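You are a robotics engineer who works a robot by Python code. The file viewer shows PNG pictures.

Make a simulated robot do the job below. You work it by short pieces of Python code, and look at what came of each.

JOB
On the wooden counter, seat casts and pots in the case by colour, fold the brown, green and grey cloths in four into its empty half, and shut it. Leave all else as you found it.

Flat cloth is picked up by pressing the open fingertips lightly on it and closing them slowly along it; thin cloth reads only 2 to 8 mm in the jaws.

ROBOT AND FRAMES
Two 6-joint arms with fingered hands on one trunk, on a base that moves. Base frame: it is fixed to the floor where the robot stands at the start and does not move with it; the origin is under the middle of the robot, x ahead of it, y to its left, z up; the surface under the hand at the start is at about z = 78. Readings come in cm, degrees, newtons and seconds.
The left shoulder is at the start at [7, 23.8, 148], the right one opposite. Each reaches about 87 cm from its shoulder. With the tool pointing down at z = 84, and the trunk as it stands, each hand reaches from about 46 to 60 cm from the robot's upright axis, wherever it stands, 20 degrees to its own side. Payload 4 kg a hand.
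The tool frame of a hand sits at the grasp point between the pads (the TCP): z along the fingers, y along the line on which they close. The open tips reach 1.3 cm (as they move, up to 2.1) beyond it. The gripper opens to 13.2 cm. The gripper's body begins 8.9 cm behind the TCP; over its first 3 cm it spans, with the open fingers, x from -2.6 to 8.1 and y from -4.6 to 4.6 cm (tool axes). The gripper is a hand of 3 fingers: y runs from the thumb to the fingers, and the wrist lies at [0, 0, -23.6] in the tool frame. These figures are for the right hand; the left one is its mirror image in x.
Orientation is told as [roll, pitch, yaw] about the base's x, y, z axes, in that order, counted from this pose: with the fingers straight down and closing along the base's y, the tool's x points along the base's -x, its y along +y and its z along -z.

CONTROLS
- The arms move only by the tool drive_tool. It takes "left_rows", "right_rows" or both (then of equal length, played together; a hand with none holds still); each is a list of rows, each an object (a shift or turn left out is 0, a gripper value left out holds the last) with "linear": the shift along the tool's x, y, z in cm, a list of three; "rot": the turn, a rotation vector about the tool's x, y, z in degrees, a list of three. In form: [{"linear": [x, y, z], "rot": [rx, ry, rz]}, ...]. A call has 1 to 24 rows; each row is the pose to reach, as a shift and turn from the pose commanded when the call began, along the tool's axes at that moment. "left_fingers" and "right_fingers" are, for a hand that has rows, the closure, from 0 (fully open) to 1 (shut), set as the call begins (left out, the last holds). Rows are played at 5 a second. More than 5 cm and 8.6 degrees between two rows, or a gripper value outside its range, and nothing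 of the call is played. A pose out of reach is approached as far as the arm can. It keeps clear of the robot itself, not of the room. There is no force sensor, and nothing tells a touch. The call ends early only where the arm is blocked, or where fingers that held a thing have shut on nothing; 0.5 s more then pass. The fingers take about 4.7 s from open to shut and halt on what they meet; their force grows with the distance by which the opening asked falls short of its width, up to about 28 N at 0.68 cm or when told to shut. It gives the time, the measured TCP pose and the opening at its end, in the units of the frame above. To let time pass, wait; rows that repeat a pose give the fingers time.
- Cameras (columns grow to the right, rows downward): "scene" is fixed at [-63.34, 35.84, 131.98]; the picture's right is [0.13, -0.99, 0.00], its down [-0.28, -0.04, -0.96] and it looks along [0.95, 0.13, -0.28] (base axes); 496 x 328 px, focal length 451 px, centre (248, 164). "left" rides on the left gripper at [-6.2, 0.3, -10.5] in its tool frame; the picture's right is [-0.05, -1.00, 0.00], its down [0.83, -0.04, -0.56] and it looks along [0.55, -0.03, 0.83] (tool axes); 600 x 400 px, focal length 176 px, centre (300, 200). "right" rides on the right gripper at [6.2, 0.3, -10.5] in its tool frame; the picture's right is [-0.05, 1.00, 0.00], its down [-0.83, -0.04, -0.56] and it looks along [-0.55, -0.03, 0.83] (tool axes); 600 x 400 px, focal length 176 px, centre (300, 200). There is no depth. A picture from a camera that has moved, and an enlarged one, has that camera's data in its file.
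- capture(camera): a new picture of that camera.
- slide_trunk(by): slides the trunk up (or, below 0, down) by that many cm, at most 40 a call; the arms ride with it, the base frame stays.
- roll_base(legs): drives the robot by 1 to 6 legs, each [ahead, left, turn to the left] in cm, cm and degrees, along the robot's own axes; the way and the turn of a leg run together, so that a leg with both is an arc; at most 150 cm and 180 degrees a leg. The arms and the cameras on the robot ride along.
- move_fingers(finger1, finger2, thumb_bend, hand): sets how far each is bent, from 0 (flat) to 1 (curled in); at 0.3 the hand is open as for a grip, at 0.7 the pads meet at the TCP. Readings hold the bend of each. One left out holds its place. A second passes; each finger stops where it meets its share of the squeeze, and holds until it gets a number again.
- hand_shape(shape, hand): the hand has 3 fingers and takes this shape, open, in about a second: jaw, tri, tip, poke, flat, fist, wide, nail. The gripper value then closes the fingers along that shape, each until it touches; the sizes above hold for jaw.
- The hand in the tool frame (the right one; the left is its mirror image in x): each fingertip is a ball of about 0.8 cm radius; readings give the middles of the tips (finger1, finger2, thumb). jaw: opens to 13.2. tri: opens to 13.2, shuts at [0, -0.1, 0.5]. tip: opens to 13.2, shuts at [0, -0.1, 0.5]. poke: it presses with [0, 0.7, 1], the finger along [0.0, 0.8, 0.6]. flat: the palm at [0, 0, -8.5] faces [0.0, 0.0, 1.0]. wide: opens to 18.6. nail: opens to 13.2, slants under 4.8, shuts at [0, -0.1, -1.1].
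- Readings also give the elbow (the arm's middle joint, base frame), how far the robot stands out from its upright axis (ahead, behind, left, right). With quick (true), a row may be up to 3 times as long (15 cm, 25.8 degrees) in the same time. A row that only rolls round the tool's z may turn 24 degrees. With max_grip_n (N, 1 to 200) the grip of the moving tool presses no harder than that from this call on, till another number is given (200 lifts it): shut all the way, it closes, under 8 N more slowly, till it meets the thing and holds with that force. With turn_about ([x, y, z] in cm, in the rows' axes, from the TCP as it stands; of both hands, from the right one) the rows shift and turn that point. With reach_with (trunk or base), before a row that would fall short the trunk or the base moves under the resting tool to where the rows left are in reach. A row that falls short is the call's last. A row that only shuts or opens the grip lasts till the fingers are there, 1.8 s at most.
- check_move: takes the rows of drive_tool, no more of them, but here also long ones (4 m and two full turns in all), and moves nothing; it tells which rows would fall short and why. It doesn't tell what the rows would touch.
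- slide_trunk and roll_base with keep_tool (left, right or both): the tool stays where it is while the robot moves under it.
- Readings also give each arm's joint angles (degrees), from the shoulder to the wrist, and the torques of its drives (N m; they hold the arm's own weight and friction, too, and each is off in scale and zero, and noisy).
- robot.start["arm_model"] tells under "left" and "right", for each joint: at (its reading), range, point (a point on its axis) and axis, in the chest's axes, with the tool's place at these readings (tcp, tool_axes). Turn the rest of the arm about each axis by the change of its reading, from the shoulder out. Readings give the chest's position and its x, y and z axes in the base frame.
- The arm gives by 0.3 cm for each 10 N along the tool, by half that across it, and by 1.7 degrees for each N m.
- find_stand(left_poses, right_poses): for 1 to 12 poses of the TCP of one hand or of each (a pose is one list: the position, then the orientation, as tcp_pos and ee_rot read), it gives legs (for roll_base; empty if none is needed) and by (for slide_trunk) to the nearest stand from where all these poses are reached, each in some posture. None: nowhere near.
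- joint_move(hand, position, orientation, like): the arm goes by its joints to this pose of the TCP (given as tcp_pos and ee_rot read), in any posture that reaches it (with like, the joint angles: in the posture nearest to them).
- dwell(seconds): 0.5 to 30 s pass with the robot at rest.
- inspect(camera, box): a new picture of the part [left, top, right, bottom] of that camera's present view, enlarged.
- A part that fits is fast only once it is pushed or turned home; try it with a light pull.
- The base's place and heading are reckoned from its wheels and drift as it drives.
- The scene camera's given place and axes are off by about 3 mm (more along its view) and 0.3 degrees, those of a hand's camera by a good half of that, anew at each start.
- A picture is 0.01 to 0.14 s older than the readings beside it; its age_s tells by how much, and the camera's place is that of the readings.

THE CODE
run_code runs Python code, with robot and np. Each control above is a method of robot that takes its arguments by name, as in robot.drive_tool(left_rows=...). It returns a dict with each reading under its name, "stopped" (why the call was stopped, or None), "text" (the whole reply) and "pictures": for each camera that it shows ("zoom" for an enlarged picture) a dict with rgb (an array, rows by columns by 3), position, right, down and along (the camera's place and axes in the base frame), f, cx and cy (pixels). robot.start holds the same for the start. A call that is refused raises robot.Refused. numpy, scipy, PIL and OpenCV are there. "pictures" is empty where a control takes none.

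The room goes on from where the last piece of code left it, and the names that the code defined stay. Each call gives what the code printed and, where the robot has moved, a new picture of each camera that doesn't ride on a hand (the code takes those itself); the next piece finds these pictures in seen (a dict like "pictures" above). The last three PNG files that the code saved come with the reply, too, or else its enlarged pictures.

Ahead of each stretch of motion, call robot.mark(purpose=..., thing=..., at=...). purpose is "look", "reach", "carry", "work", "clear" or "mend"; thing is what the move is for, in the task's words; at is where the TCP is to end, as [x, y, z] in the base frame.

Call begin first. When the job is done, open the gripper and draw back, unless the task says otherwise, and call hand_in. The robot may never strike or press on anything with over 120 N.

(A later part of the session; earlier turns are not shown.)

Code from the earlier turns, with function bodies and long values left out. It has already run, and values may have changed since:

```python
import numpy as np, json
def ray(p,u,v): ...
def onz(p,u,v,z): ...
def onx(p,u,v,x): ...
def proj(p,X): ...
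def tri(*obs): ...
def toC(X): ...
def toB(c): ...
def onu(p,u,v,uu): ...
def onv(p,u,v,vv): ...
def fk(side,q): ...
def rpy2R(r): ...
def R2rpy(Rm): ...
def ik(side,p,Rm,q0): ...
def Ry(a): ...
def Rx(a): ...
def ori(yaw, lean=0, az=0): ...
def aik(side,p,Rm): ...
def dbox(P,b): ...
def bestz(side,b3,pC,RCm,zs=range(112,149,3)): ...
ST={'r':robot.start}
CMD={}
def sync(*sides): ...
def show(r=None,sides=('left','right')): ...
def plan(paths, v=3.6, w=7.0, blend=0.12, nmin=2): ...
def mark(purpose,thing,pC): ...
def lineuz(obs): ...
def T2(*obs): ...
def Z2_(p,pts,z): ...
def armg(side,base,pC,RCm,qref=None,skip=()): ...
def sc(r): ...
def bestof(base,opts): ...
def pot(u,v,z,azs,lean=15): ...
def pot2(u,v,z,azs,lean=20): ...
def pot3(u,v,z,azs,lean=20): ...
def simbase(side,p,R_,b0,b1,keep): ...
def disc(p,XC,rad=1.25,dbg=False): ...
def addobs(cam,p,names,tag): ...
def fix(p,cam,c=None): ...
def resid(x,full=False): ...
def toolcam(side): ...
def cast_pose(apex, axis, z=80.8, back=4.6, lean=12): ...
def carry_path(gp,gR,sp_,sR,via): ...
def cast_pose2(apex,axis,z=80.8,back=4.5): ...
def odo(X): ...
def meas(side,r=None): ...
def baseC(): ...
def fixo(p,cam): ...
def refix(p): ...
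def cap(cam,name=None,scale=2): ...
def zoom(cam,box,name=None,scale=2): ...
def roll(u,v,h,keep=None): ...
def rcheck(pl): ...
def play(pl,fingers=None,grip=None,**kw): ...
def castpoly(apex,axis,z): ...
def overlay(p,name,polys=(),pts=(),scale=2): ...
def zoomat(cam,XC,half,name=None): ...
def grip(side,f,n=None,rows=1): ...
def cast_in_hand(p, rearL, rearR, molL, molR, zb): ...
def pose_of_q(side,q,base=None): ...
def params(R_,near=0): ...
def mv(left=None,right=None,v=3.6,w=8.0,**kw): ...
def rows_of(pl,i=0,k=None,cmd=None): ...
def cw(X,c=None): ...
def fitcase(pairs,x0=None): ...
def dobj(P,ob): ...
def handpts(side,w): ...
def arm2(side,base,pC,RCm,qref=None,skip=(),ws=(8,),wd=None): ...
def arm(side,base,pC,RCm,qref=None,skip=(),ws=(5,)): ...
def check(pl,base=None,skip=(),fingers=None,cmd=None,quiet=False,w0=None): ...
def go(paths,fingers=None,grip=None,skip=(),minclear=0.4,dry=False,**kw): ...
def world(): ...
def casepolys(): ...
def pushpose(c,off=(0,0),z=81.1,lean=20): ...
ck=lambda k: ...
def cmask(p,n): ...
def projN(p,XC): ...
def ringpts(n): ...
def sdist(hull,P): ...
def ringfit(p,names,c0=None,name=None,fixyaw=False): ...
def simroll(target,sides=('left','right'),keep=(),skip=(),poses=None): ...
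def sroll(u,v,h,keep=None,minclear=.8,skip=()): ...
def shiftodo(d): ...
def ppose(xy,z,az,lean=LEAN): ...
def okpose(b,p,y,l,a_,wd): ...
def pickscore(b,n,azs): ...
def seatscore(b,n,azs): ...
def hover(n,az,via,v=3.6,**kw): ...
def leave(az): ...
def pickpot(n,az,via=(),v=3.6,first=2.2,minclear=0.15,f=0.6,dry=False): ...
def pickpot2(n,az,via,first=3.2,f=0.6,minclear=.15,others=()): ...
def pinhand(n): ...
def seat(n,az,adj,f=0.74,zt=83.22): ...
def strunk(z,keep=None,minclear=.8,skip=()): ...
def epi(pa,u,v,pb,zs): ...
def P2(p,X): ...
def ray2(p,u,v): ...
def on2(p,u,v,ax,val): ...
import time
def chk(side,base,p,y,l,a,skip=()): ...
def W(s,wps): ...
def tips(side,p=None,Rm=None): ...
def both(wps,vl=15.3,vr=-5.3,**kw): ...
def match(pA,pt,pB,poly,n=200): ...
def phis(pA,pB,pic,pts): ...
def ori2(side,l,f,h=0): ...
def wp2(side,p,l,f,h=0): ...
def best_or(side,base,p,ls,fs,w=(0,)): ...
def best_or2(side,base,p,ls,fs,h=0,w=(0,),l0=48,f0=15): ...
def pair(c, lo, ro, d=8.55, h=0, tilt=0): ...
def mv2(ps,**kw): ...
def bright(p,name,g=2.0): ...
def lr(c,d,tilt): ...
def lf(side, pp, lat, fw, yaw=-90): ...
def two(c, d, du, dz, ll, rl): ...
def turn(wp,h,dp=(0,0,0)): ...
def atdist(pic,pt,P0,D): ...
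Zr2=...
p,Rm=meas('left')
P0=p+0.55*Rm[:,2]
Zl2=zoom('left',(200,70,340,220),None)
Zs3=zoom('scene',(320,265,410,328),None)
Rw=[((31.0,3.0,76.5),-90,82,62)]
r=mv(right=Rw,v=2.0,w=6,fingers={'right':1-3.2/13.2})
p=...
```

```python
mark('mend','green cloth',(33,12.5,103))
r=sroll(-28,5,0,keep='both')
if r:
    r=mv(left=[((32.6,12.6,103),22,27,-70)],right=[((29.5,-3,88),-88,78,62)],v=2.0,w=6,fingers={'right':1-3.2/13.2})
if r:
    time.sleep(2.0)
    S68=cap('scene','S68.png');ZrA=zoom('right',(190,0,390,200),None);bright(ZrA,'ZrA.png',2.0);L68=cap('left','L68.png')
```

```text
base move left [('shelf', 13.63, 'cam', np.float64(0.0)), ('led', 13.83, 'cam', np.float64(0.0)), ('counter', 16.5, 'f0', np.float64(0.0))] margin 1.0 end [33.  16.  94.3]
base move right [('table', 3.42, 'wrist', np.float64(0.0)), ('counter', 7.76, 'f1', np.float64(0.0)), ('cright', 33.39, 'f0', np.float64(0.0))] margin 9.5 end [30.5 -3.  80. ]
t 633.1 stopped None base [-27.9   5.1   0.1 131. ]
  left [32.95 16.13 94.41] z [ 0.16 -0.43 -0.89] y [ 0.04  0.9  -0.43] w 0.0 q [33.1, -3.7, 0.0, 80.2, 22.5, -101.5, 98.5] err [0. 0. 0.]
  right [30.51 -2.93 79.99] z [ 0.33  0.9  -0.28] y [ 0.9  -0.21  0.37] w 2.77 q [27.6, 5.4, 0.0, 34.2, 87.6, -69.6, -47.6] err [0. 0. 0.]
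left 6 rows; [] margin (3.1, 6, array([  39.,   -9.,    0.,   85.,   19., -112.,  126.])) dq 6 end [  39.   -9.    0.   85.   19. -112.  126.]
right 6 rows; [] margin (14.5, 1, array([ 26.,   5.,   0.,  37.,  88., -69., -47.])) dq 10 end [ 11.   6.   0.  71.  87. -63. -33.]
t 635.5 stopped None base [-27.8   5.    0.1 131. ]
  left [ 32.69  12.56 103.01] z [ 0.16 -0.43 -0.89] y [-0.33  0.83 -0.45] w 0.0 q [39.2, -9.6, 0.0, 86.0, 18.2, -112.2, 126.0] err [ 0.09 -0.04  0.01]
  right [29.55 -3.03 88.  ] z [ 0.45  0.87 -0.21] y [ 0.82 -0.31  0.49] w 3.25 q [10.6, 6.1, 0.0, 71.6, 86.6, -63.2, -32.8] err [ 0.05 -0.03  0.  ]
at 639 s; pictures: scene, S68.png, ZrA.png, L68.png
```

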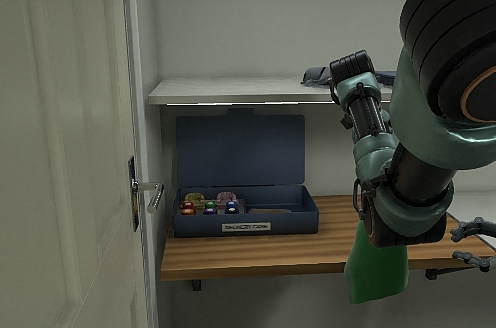

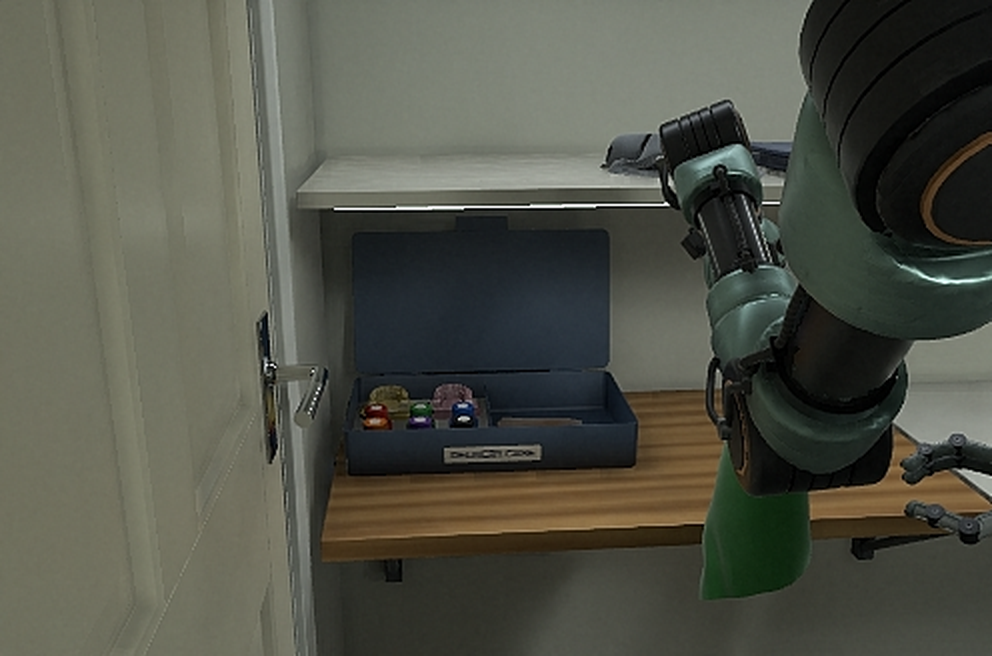

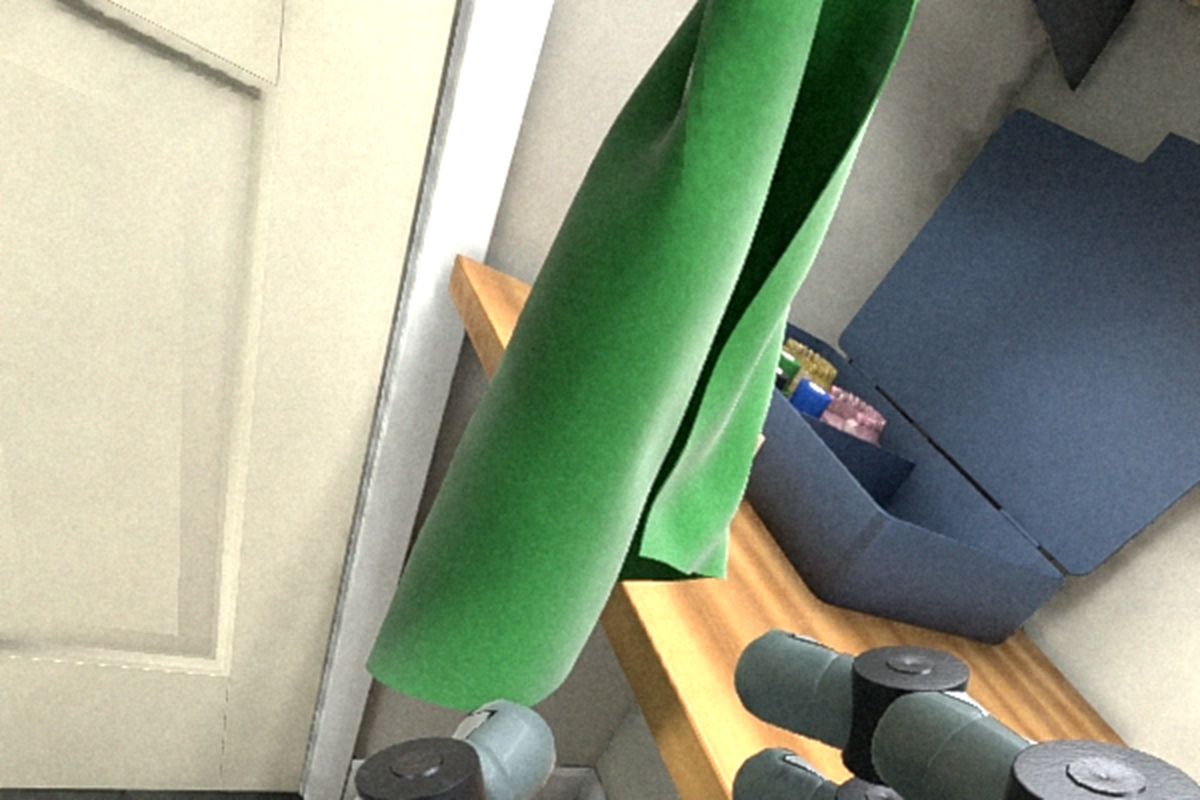

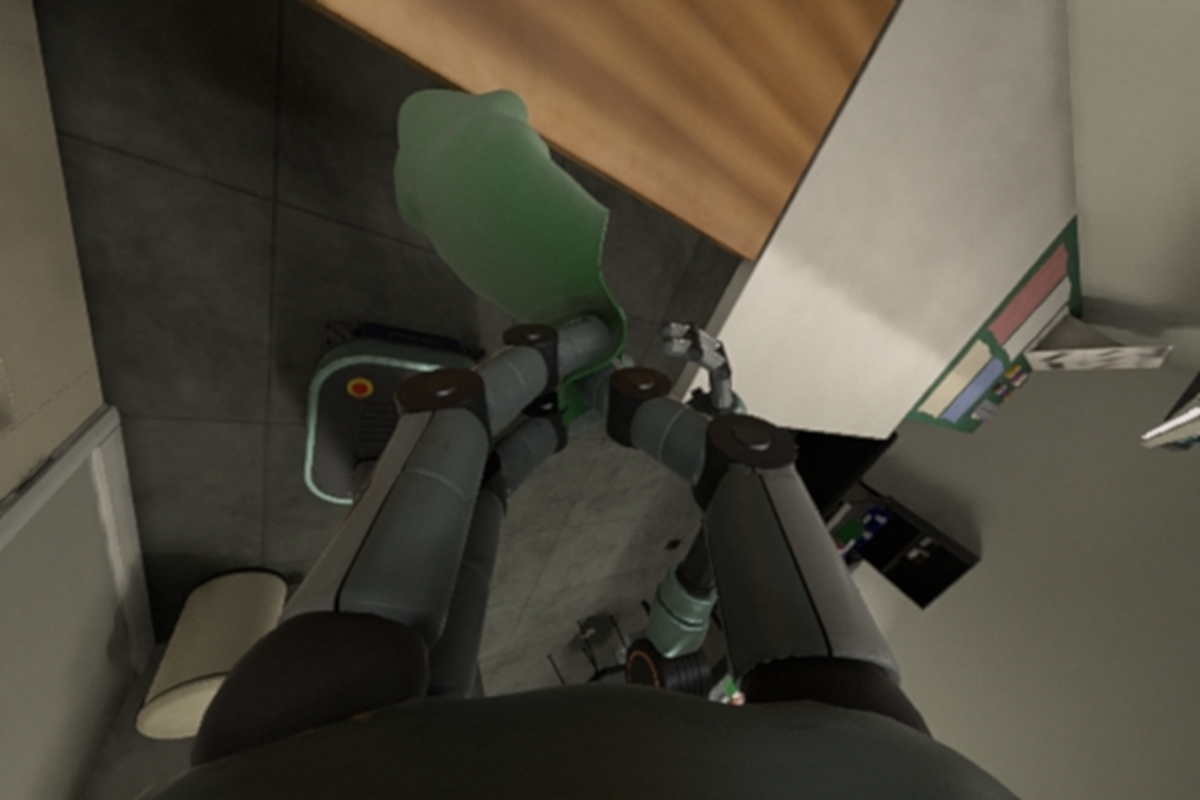

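```python
mark('reach','green cloth',(35,2,86))
r=mv(right=[((35.0,2.0,86.0),-90,84,74)],v=2.0,w=6)
if r:
    time.sleep(.5)
    ZrB=zoom('right',(180,0,400,200),None);bright(ZrB,'ZrB.png',2.0)
    Zl2=zoom('left',(185,30,325,180),None);bright(Zl2,'Zl2.png',1.8)
```

```text
right row 4 unreachable [34.37  1.43 86.23]
right row 5 unreachable [34.69  1.72 86.11]
right row 5 unreachable [35.  2. 86.]
right 5 rows; [] margin (9.6, 4, array([ 33.,   2.,   0.,  32.,  92., -72., -43.])) dq 20 end [ 33.   2.   0.  32.  92. -72. -43.]
NOT RUN: right hand would fall short: row 5 (row 5: the arm is stretched; short by 1.0 cm and 2.0 degrees; the last pose is in reach with the trunk moved by -10.0 cm; with reach_with the robot looks for a place from which the rows are in reach)
at 639 s; pictures: scene
```

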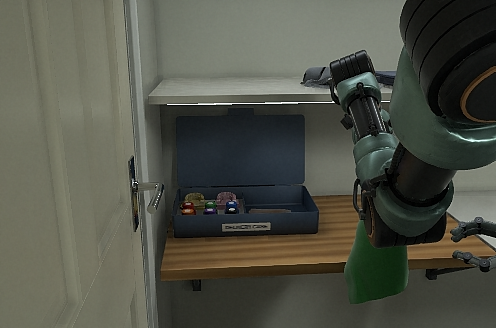

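```python
b=np.array(baseC())
for p,le,az in [((30,10.5,102),31,-70),((30,10.0,102),32,-72),((29.5,10.5,101.5),31,-72)]:
    print(p,chk('left',b,p,20,le,az)[:2])
for p,le,az in [((34,9,83),88,52),((34,9,83),88,58),((33,8,83),90,55),((35,9,82),86,52)]:
    c=chk('right',b,p,-90,le,az);print(p,az,c)
mark('mend','green cloth',(30,10.3,102))
r=mv(left=[((30,10.3,102),18,32,-72)],v=1.2,w=4)
if r:
    time.sleep(2.0)
    ZrB=zoom('right',(180,0,400,200),None);bright(ZrB,'ZrB.png',2.0)
    Zl2=zoom('left',(185,30,325,180),None);bright(Zl2,'Zl2.png',1.8)
    Zs3=zoom('scene',(335,225,435,315),None);bright(Zs3,'Zs3.png',2.2)
```

```text
(30, 10.5, 102) (array([  33.,  -12.,    0.,   93.,   19., -111.,  125.]), 3.2)
(30, 10.0, 102) (array([  33.,  -12.,    0.,   92.,   21., -111.,  125.]), 3.6)
(29.5, 10.5, 101.5) (array([  32.,  -11.,    0.,   93.,   20., -111.,  125.]), 3.3)
(34, 9, 83) 52 (array([ 25.,  -9.,   0.,  31., 109., -51., -81.]), 4.0, 6.84, ('counter', 'f0'))
(34, 9, 83) 58 None
(33, 8, 83) 55 (array([ 27.,  -7.,   0.,  27., 111., -57., -80.]), 4.9, 7.3, ('counter', 'f0'))
(35, 9, 82) 52 (array([ 31.,  -9.,   0.,  20., 112., -51., -86.]), -1.9, 5.42, ('counter', 'f0'))
left 5 rows; [] margin (3.0, 1, array([  39.,   -9.,    0.,   86.,   19., -112.,  126.])) dq 2 end [  33.  -11.    0.   92.   21. -111.  123.]
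t 640.5 stopped None base [-27.8   5.    0.1 131. ]
  left [ 30.03  10.27 101.96] z [ 0.16 -0.5  -0.85] y [-0.27  0.81 -0.53] w 0.0 q [33.0, -11.5, 0.0, 92.4, 20.8, -111.2, 123.5] err [ 0.03 -0.03 -0.04]
at 643 s; pictures: scene, ZrB.png, Zl2.png, Zs3.png
```

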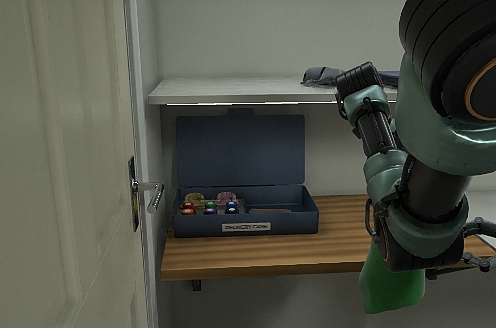

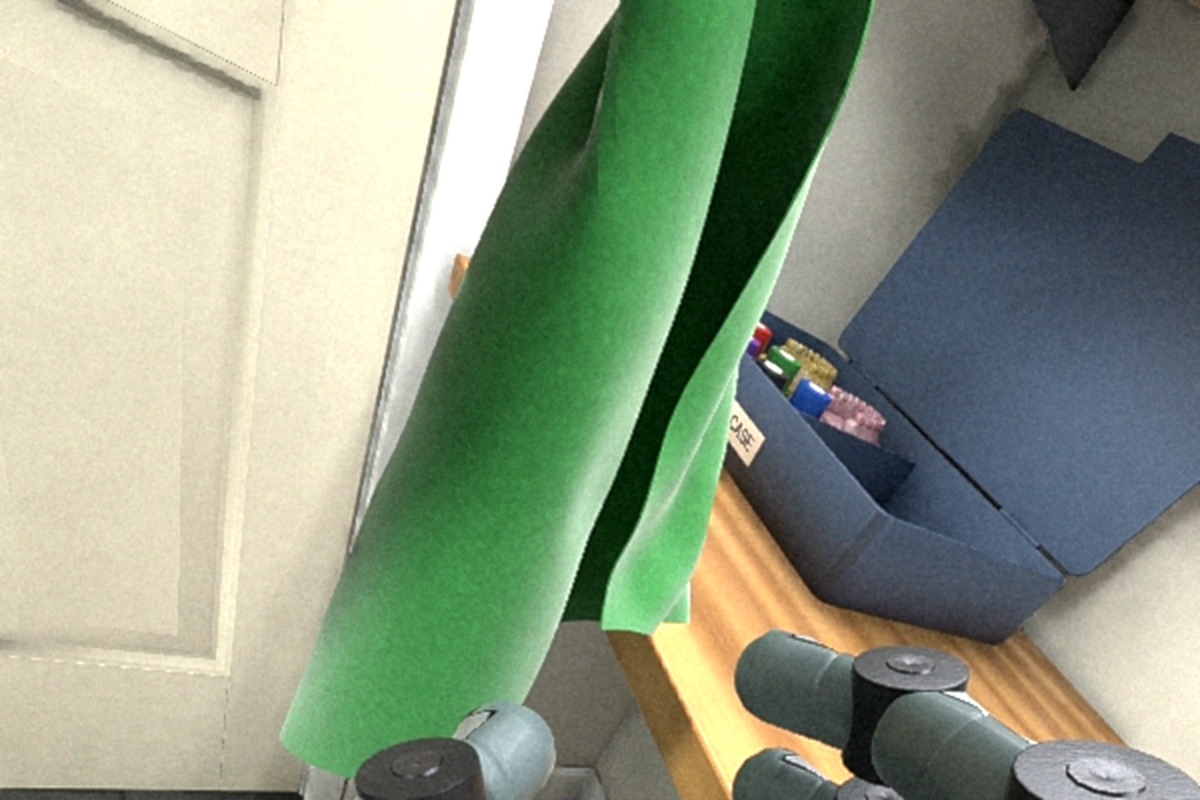

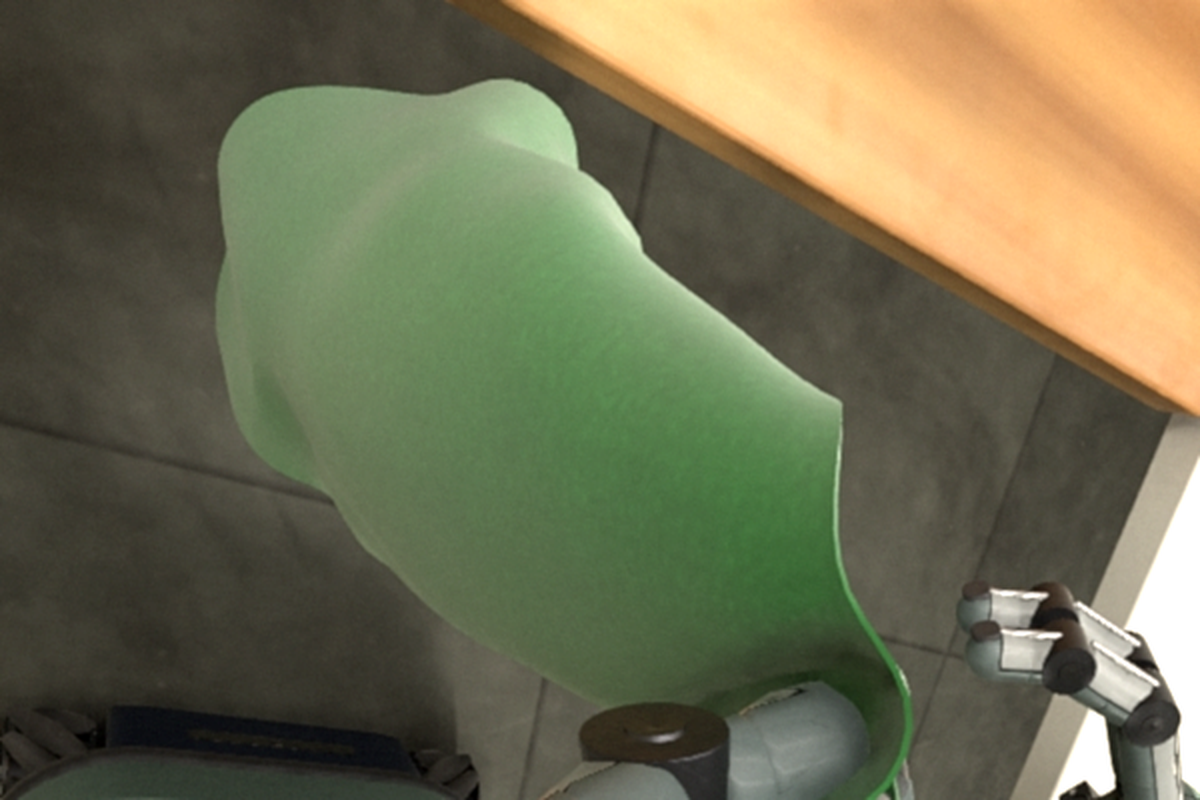

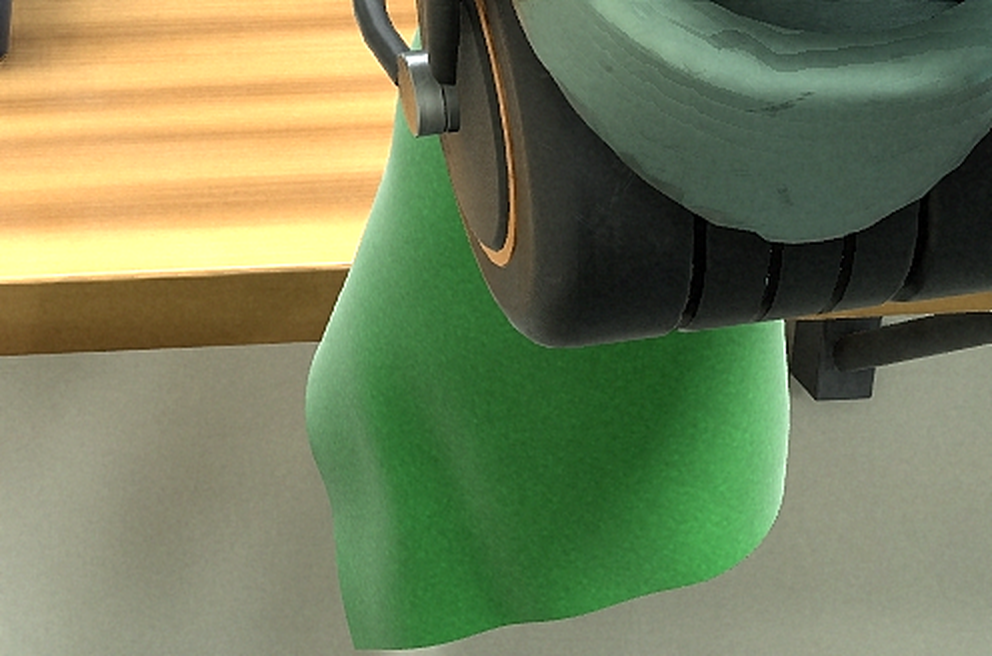

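```python
mark('reach','green cloth',(31.2,0.8,83.5))
r=mv(right=[((31.2,0.8,83.5),-90,86,55)],v=2.0,w=6,fingers={'right':1-2.2/13.2})
if r:
    time.sleep(.5)
    ZrC=zoom('right',(180,0,400,200),None);bright(ZrC,'ZrC.png',2.0)
```

```text
right 5 rows; [] margin (16.8, 5, array([ 15.,  -0.,   0.,  51., 102., -56., -62.])) dq 8 end [ 15.  -0.   0.  51. 102. -56. -62.]
t 644.0 stopped None base [-27.8   5.    0.1 131. ]
  right [31.24  0.75 83.54] z [ 0.57  0.82 -0.07] y [ 0.69 -0.44  0.57] w 2.27 q [14.6, -0.1, 0.0, 51.4, 101.9, -56.5, -61.7] err [ 0.04 -0.05  0.04]
at 645 s; pictures: scene, ZrC.png
```

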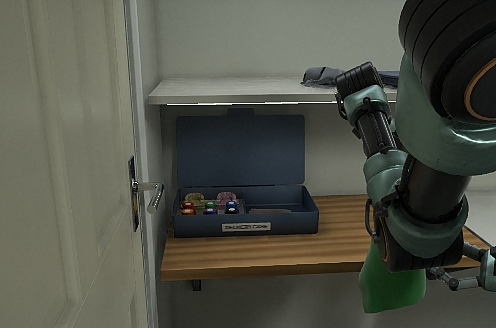

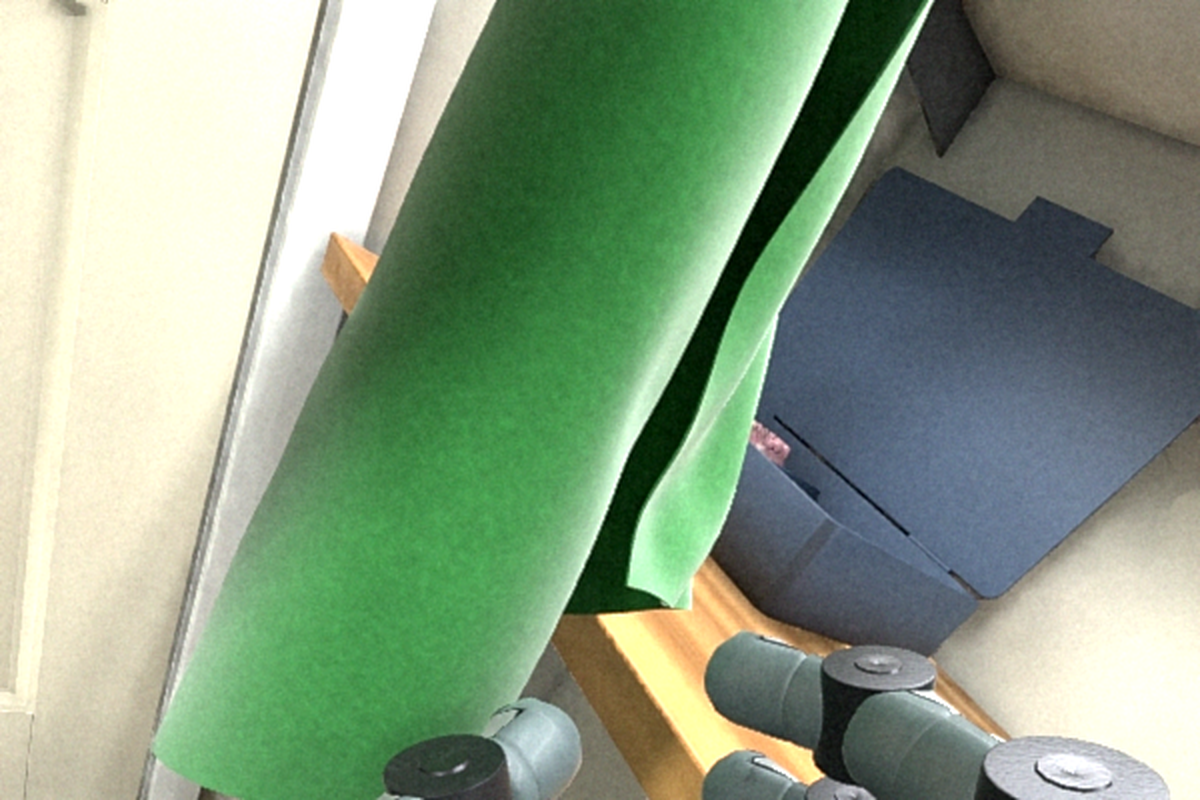

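```python
print('C',T2((ZrB,603,628),(ZrC,627,585)))
print('b1',T2((ZrB,650,634),(ZrC,675,608)),'b2',T2((ZrB,689,622),(ZrC,691,608)))
print('roll tip',T2((ZrB,281,738),(ZrC,152,748)))
edgeC=[(627,585),(632,545),(645,505),(665,470),(688,435),(708,385),(722,330),(745,280),(785,220),(830,150)]
for pt in [(605,600),(615,565),(635,530),(650,490),(670,425),(700,360)]:
    print(pt,match(ZrB,pt,ZrC,edgeC))
rollC=[(520,700),(560,620),(600,525),(630,450),(680,360),(740,240),(800,115)]
for pt in [(530,695),(565,610),(590,540),(625,450)]:
    print('roll',pt,match(ZrB,pt,ZrC,rollC))
```

```text
C (array([33.98,  6.06, 84.1 ]), [0.09, 0.09])
b1 (array([36.19,  6.53, 83.75]), [0.01, 0.01]) b2 (array([39.77,  9.24, 82.63]), [0.01, 0.01])
roll tip (array([25.87,  7.04, 77.1 ]), [0.0, 0.0])
(605, 600) (array([34.12,  6.72, 84.57]), 0.0, (np.float64(631.0), np.float64(556.0)))
(615, 565) (array([34.32,  7.39, 85.42]), 0.01, (np.float64(643.0), np.float64(511.0)))
(635, 530) (array([34.75,  7.95, 86.4 ]), 0.0, (np.float64(667.0), np.float64(466.0)))
(650, 490) (array([34.37,  7.63, 87.87]), 0.0, (np.float64(699.0), np.float64(407.0)))
(670, 425) (array([34.62,  8.58, 89.39]), 0.0, (np.float64(725.0), np.float64(323.0)))
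(700, 360) (array([34.49,  8.45, 91.2 ]), 0.0, (np.float64(778.0), np.float64(230.0)))
roll (530, 695) (array([32.61,  5.79, 81.14]), 0.01, (np.float64(527.0), np.float64(685.0)))
roll (565, 610) (array([32.82,  6.46, 84.14]), 0.01, (np.float64(584.0), np.float64(564.0)))
roll (590, 540) (array([33.01,  7.15, 86.17]), 0.0, (np.float64(623.0), np.float64(468.0)))
roll (625, 450) (array([32.61,  6.81, 89.03]), 0.0, (np.float64(696.0), np.float64(329.0)))
at 645 s; pictures: none, as the robot has not moved
```

```python
def fromzy(le,az,yv,yaw0=-90):
    z=ori(yaw0,le,az)[:,2];y=np.array(yv,float);y-=z*(y@z);y/=np.linalg.norm(y)
    return params(np.column_stack([np.cross(y,z),y,z]),yaw0)
o_=fromzy(85,52,(0.47,-0.39,0.79));print(o_);R_=ori(*o_)
PP=np.array([35.6,7.25,85.05]);T_=PP-0.55*R_[:,2]
print(T_,chk('right',baseC(),T_,*o_))
pre=T_-2.3*R_[:,2]+np.array([0,0,-0.2])
mark('reach','green cloth',T_)
r=mv(right=[(pre,*o_)],v=1.2,w=5)
if r:
    time.sleep(.8)
    ZrD=zoom('right',(220,60,380,220),None);bright(ZrD,'ZrD.png',2.0)
    print(P2(ZrD,[33.98,6.06,84.1]),P2(ZrD,PP),tips('right'))
    Zl2=zoom('left',(230,60,350,200),None);bright(Zl2,'Zl2.png',1.8)
```

```text
(np.float64(-75.8560898543202), np.float64(85.0), np.float64(52.0))
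[35.26  6.82 85.1 ] (array([ 21.,  -7.,   0.,  45.,  98., -48., -79.]), 5.5, 8.16, ('counter', 'th0'))
right 6 rows; [] margin (7.0, 6, array([ 17.,  -6.,   0.,  52.,  96., -49., -76.])) dq 4 end [ 17.  -6.   0.  52.  96. -49. -76.]
t 646.4 stopped None base [-27.8   5.    0.1 131. ]
  right [33.89  5.   85.14] z [ 0.62  0.78 -0.09] y [ 0.52 -0.32  0.79] w 2.27 q [16.4, -5.5, 0.0, 52.8, 96.1, -49.4, -75.6] err [ 0.04 -0.01  0.04]
[521. 632.] [602. 559.] [[34.4   5.35 87.33]
 [35.82  4.19 85.81]
 [33.16  5.98 83.48]]
at 647 s; pictures: scene, ZrD.png, Zl2.png
```

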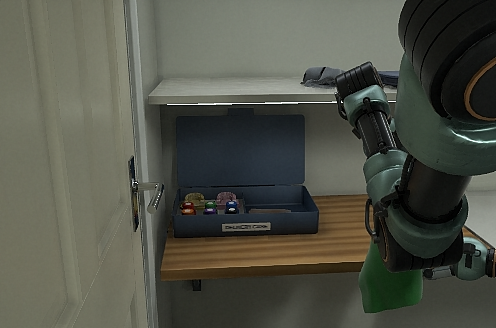

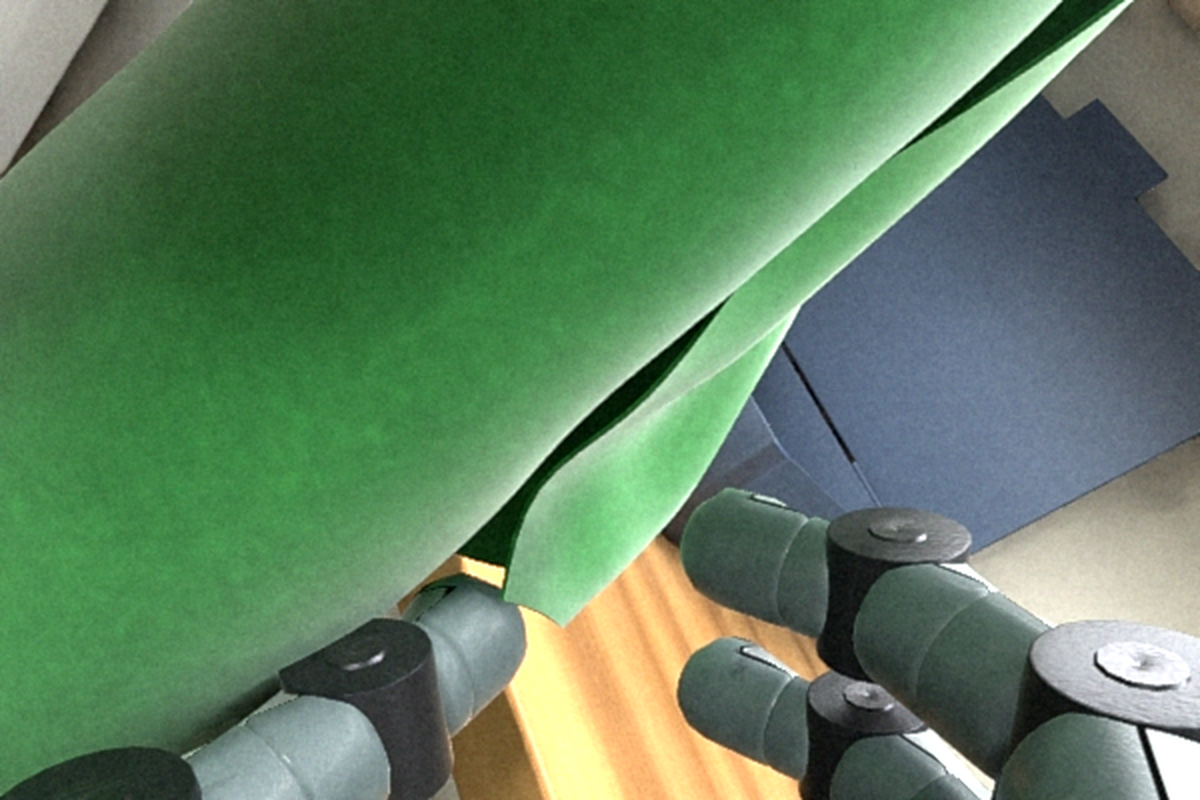

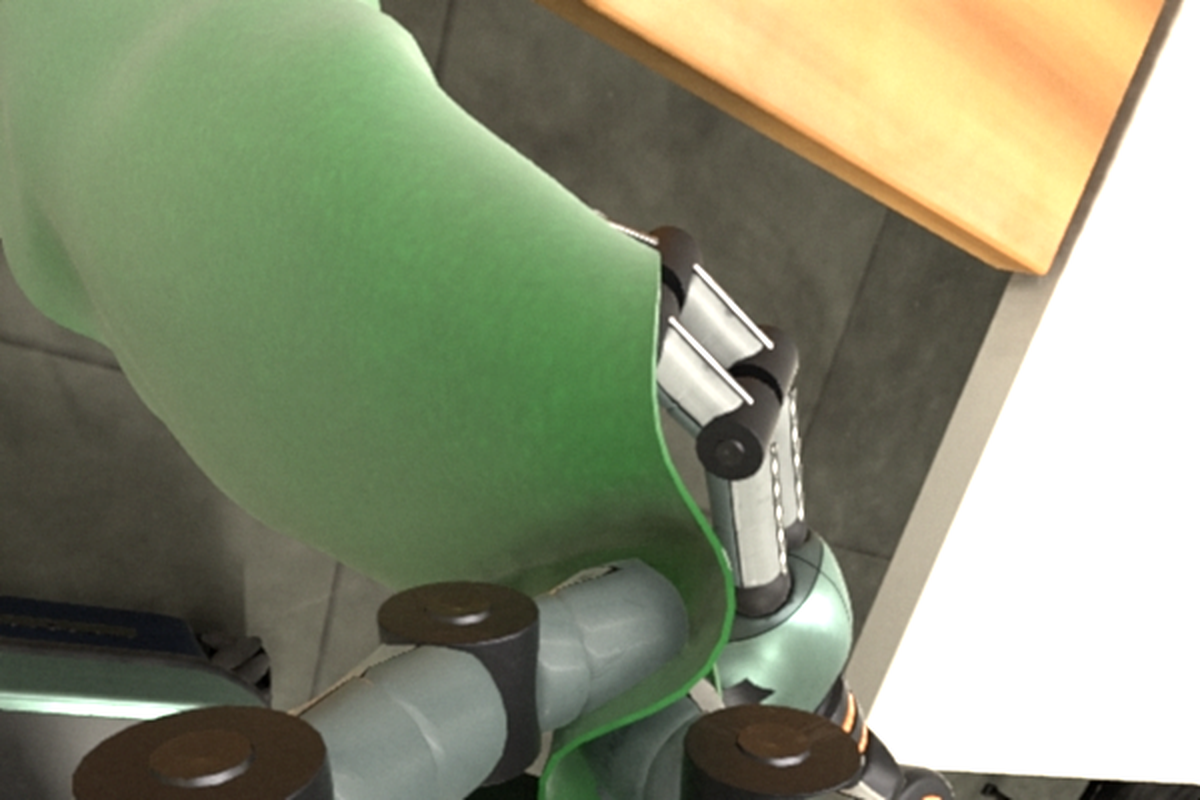

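```python
p,Rm=meas('right')
def near(pic,pt,X):
    o,d=ray2(pic,*pt);d=d/np.linalg.norm(d);return o+d*((np.array(X)-o)@d)
Cn=near(ZrD,(505,600),[33.98,6.06,84.1]);sh=Cn-np.array([33.98,6.06,84.1]);print(Cn,sh)
for n,X in [('C',[33.98,6.06,84.1]),('b1',[36.19,6.53,83.75]),('e1',[34.32,7.39,85.42]),('e2',[34.5,7.8,87]),('PP',PP)]:
    X=np.array(X)+sh;print(n,(Rm.T@(X-p)).round(2),P2(ZrD,X))
print(ST['r']['right_fingertips'])
```

```text
[33.74  6.51 84.19] [-0.24  0.45  0.09]
C [ 0.31 -1.32  1.17] [505. 600.]
b1 [-0.96 -0.59  2.92] [565. 617.]
e1 [ 1.62 -0.53  2.3 ] [555. 484.]
e2 [2.7  0.68 2.6 ] [633. 400.]
PP [ 0.57 -0.11  3.01] [588. 530.]
[[1.22, 1.88, 0.4], [-1.16, 1.8, 0.49], [-0.06, -2.01, 0.46]]
at 647 s; pictures: none, as the robot has not moved
```

```python
p,Rm=CMD['right']
w1=p+Rm@np.array([0.2,-0.55,0.3]);w2=p+Rm@np.array([0.55,-0.5,2.7])
r=mv(right=[(w1,*o_),(w2,*o_)],v=0.8,w=5)
if r:
    time.sleep(.8)
    ZrE=zoom('right',(220,80,380,240),None);bright(ZrE,'ZrE.png',2.0)
```

```text
right 5 rows; [] margin (3.9, 5, array([ 21.,  -8.,   0.,  45.,  98., -48., -80.])) dq 4 end [ 21.  -8.   0.  45.  98. -48. -80.]
t 648.1 stopped None base [-27.8   5.    0.1 131. ]
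  right [34.97  7.61 84.78] z [ 0.62  0.78 -0.09] y [ 0.52 -0.32  0.79] w 2.27 q [20.2, -7.9, 0.0, 45.9, 97.4, -47.9, -79.9] err [ 0.05  0.03 -0.03]
at 650 s; pictures: scene, ZrE.png
```

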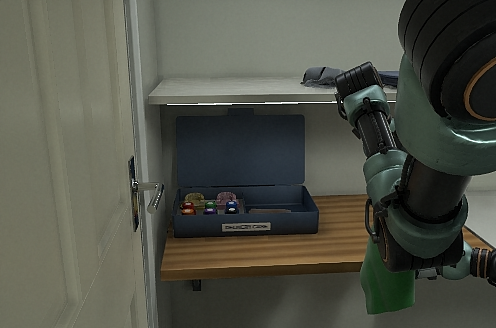

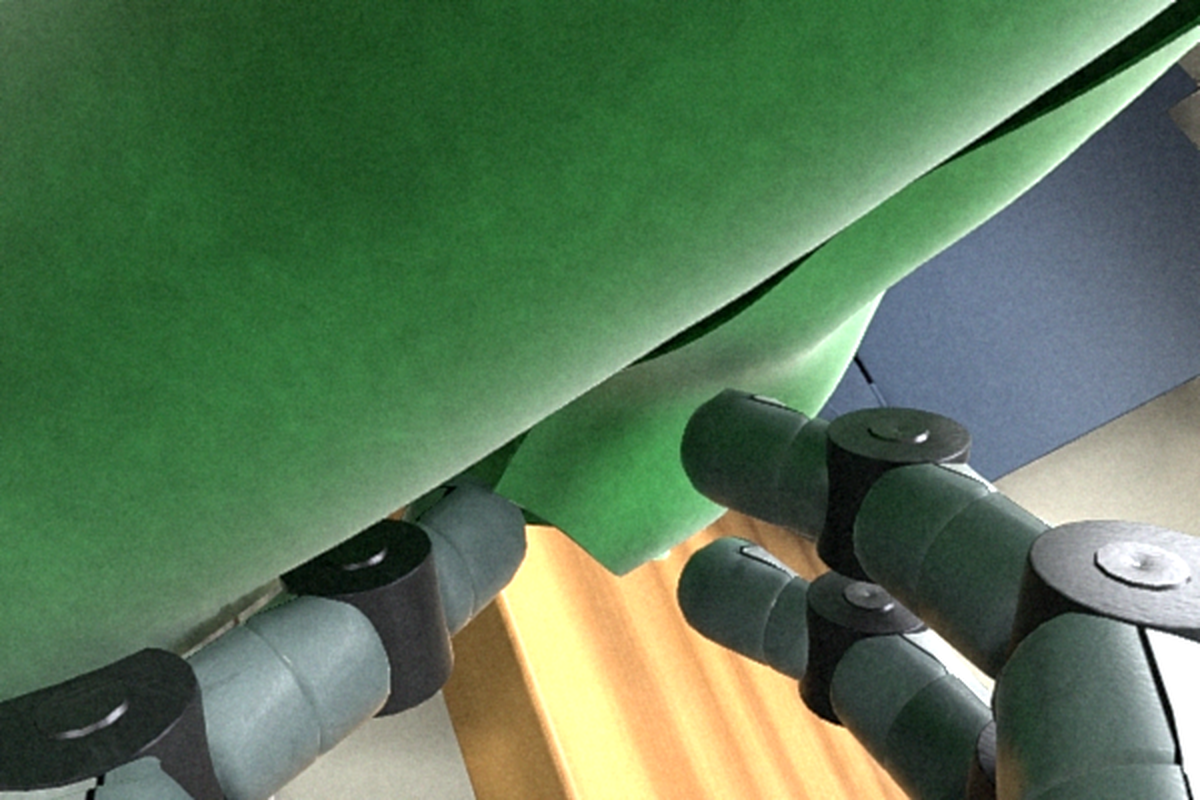

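```python
p,Rm=CMD['right']
r=mv(left=[((29.6,10.3,102),18,32,-72),((27.5,10.2,101.9),16,33,-72)],right=[(p+np.array([0.1,-0.5,-1.1]),*o_),(p+np.array([0.0,-0.6,-1.3]),*o_)],v=0.6,w=4)
if r:
    time.sleep(1.2)
    ZrF=zoom('right',(220,80,380,240),None);bright(ZrF,'ZrF.png',2.0)
    print(tips('right'))
    Zs3=zoom('scene',(355,235,455,325),None);bright(Zs3,'Zs3.png',2.2)
```

```text
left 7 rows; [] margin (-0.1, 7, array([  29.,  -12.,    0.,   99.,   21., -113.,  122.])) dq 2 end [  29.  -12.    0.   99.   21. -113.  122.]
right 7 rows; [] margin (4.2, 1, array([ 21.,  -8.,   0.,  44.,  98., -48., -81.])) dq 4 end [ 23.  -7.   0.  39. 102. -49. -85.]
t 651.7 stopped None base [-27.8   5.    0.1 131. ]
  left [ 27.54  10.23 101.88] z [ 0.17 -0.52 -0.84] y [-0.23  0.81 -0.54] w 0.0 q [28.6, -12.2, 0.0, 99.1, 21.3, -113.2, 121.7] err [ 0.04  0.03 -0.02]
  right [34.96  6.98 83.48] z [ 0.61  0.78 -0.09] y [ 0.53 -0.32  0.79] w 2.27 q [22.2, -7.1, 0.0, 40.4, 101.2, -48.9, -84.5] err [ 0.04 -0.01 -0.03]
[[35.48  7.33 85.67]
 [36.89  6.17 84.15]
 [34.22  7.96 81.82]]
at 654 s; pictures: scene, ZrF.png, Zs3.png
```

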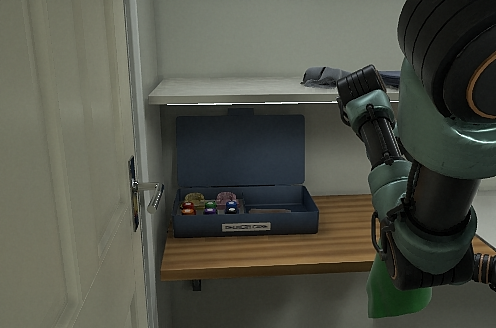

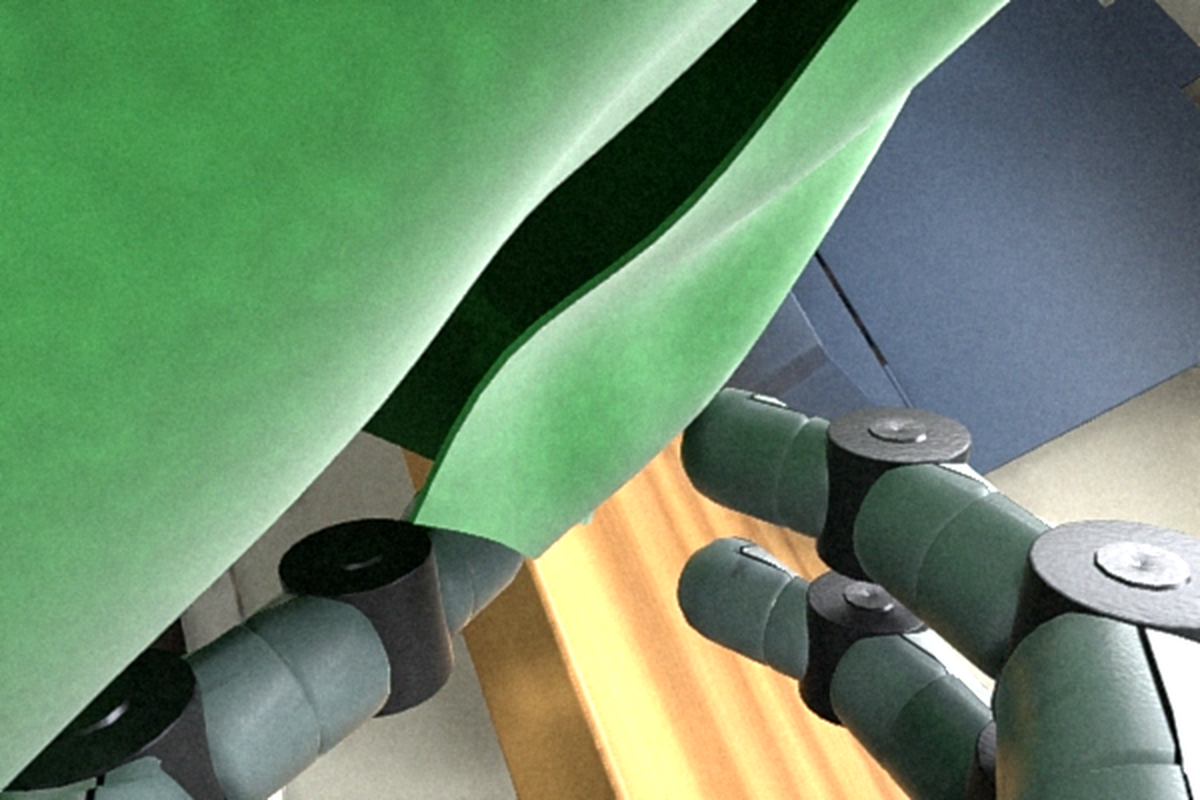

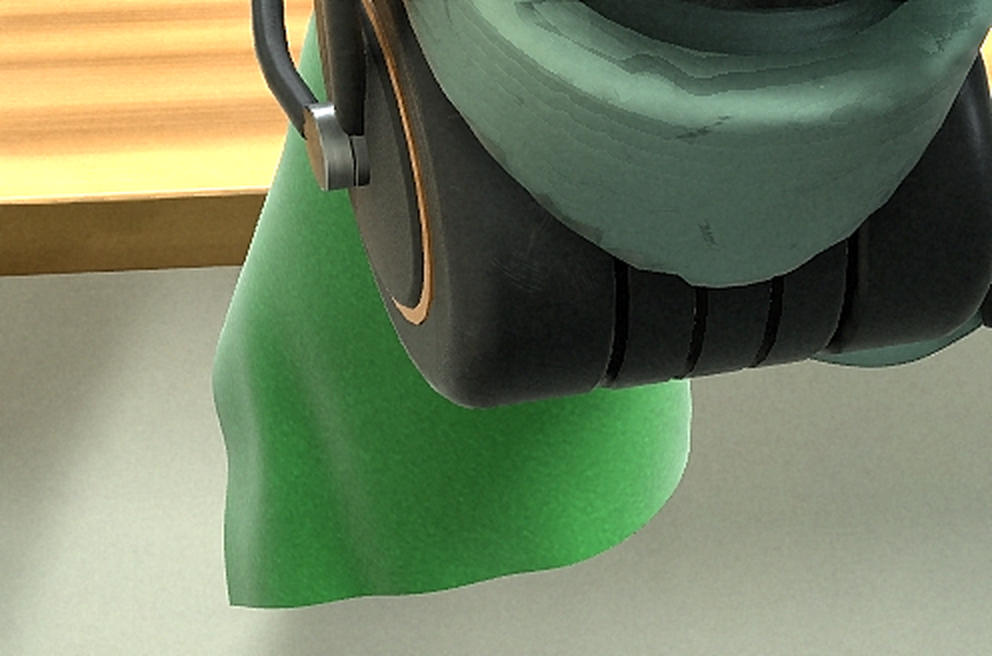

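```python
p,Rm=meas('right')
def onz(pic,pt,z): return on2(pic,*pt,2,z)
for z in (83.8,84.1,84.4):
    C_=onz(ZrF,(412,525),z);B_=onz(ZrF,(535,558),z-0.35)
    print(z,C_,B_,np.linalg.norm(C_-B_).round(2),(Rm.T@(C_-p)).round(2),(Rm.T@(B_-p)).round(2))
C_=near(ZrF,(412,525),[31.4,5.9,84.1]);print(C_)
sh=C_-np.array([33.98,6.06,84.1])
for n,X in [('C',[33.98,6.06,84.1]),('b1',[36.19,6.53,83.75]),('e1',[34.32,7.39,85.42]),('e2',[34.5,7.8,87]),('PP',PP)]:
    X=np.array(X)+sh;print(n,X.round(2),(Rm.T@(X-p)).round(2),P2(ZrF,X))
```

```text
83.8 [31.01  6.36 83.8 ] [33.52  6.69 83.45] 2.56 [ 2.2  -1.63 -2.94] [ 0.68 -0.69 -1.1 ]
84.1 [30.63  6.08 84.1 ] [33.02  6.41 83.75] 2.44 [ 2.45 -1.5  -3.42] [ 1.01 -0.62 -1.66]
84.4 [30.25  5.8  84.4 ] [32.52  6.13 84.05] 2.32 [ 2.71 -1.37 -3.9 ] [ 1.34 -0.56 -2.22]
[30.92  6.3  83.87]
C [30.92  6.3  83.87] [ 2.26 -1.6  -3.05] [412. 525.]
b1 [33.13  6.77 83.52] [ 0.99 -0.86 -1.29] [517. 544.]
e1 [31.26  7.63 85.19] [ 3.57 -0.81 -1.91] [490. 346.]
e2 [31.44  8.04 86.77] [ 4.64  0.4  -1.62] [609. 214.]
PP [32.54  7.49 84.82] [ 2.51 -0.38 -1.2 ] [547. 418.]
at 654 s; pictures: none, as the robot has not moved
```

```python
p,Rm=CMD['right']
r=mv(right=[(p+Rm@np.array([2.5,-0.5,-1.5]),*o_)],v=0.7,w=4)
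if r:
    time.sleep(.8)
    ZrG=zoom('right',(220,80,380,240),None);bright(ZrG,'ZrG.png',2.0)
```

```text
right 6 rows; [] margin (1.1, 6, array([ 14.,  -8.,   0.,  54.,  94., -48., -76.])) dq 4 end [ 14.  -8.   0.  54.  94. -48. -76.]
t 655.4 stopped None base [-27.8   5.    0.1 131. ]
  right [32.23  7.27 84.75] z [ 0.61  0.78 -0.09] y [ 0.53 -0.32  0.79] w 2.27 q [13.4, -8.2, 0.0, 55.6, 93.8, -48.1, -75.8] err [-0.03 -0.02 -0.02]
at 655 s; pictures: scene, ZrG.png
```

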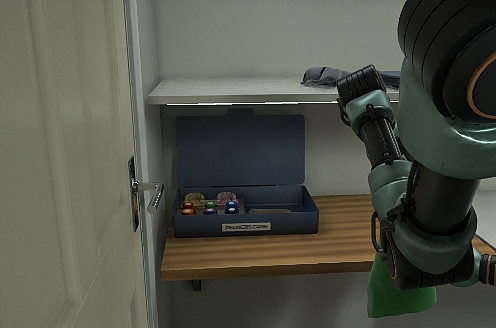

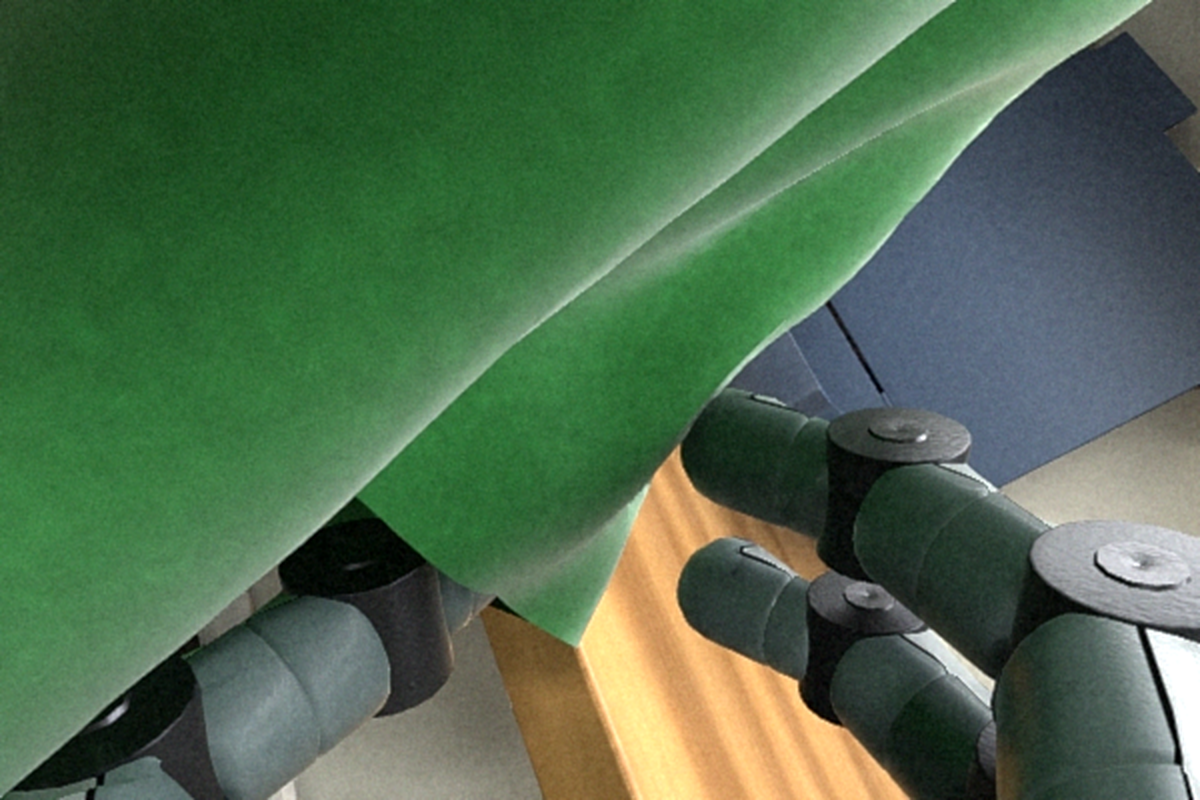

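```python
grip('right',1.0,200)
time.sleep(.6)
ZrG=zoom('right',(220,80,380,240),None);bright(ZrG,'ZrG.png',2.0)
print(ST['r']['right_fingertips'])
```

```text
t 657.7 right w 0.0 tips [[1.28, 0.28, 0.52], [-1.25, 0.41, 0.53], [0.05, -0.07, 0.37]] pos [32.25  7.27 84.76]
[[1.28, 0.28, 0.52], [-1.25, 0.41, 0.53], [0.05, -0.07, 0.37]]
at 658 s; pictures: scene, ZrG.png
```

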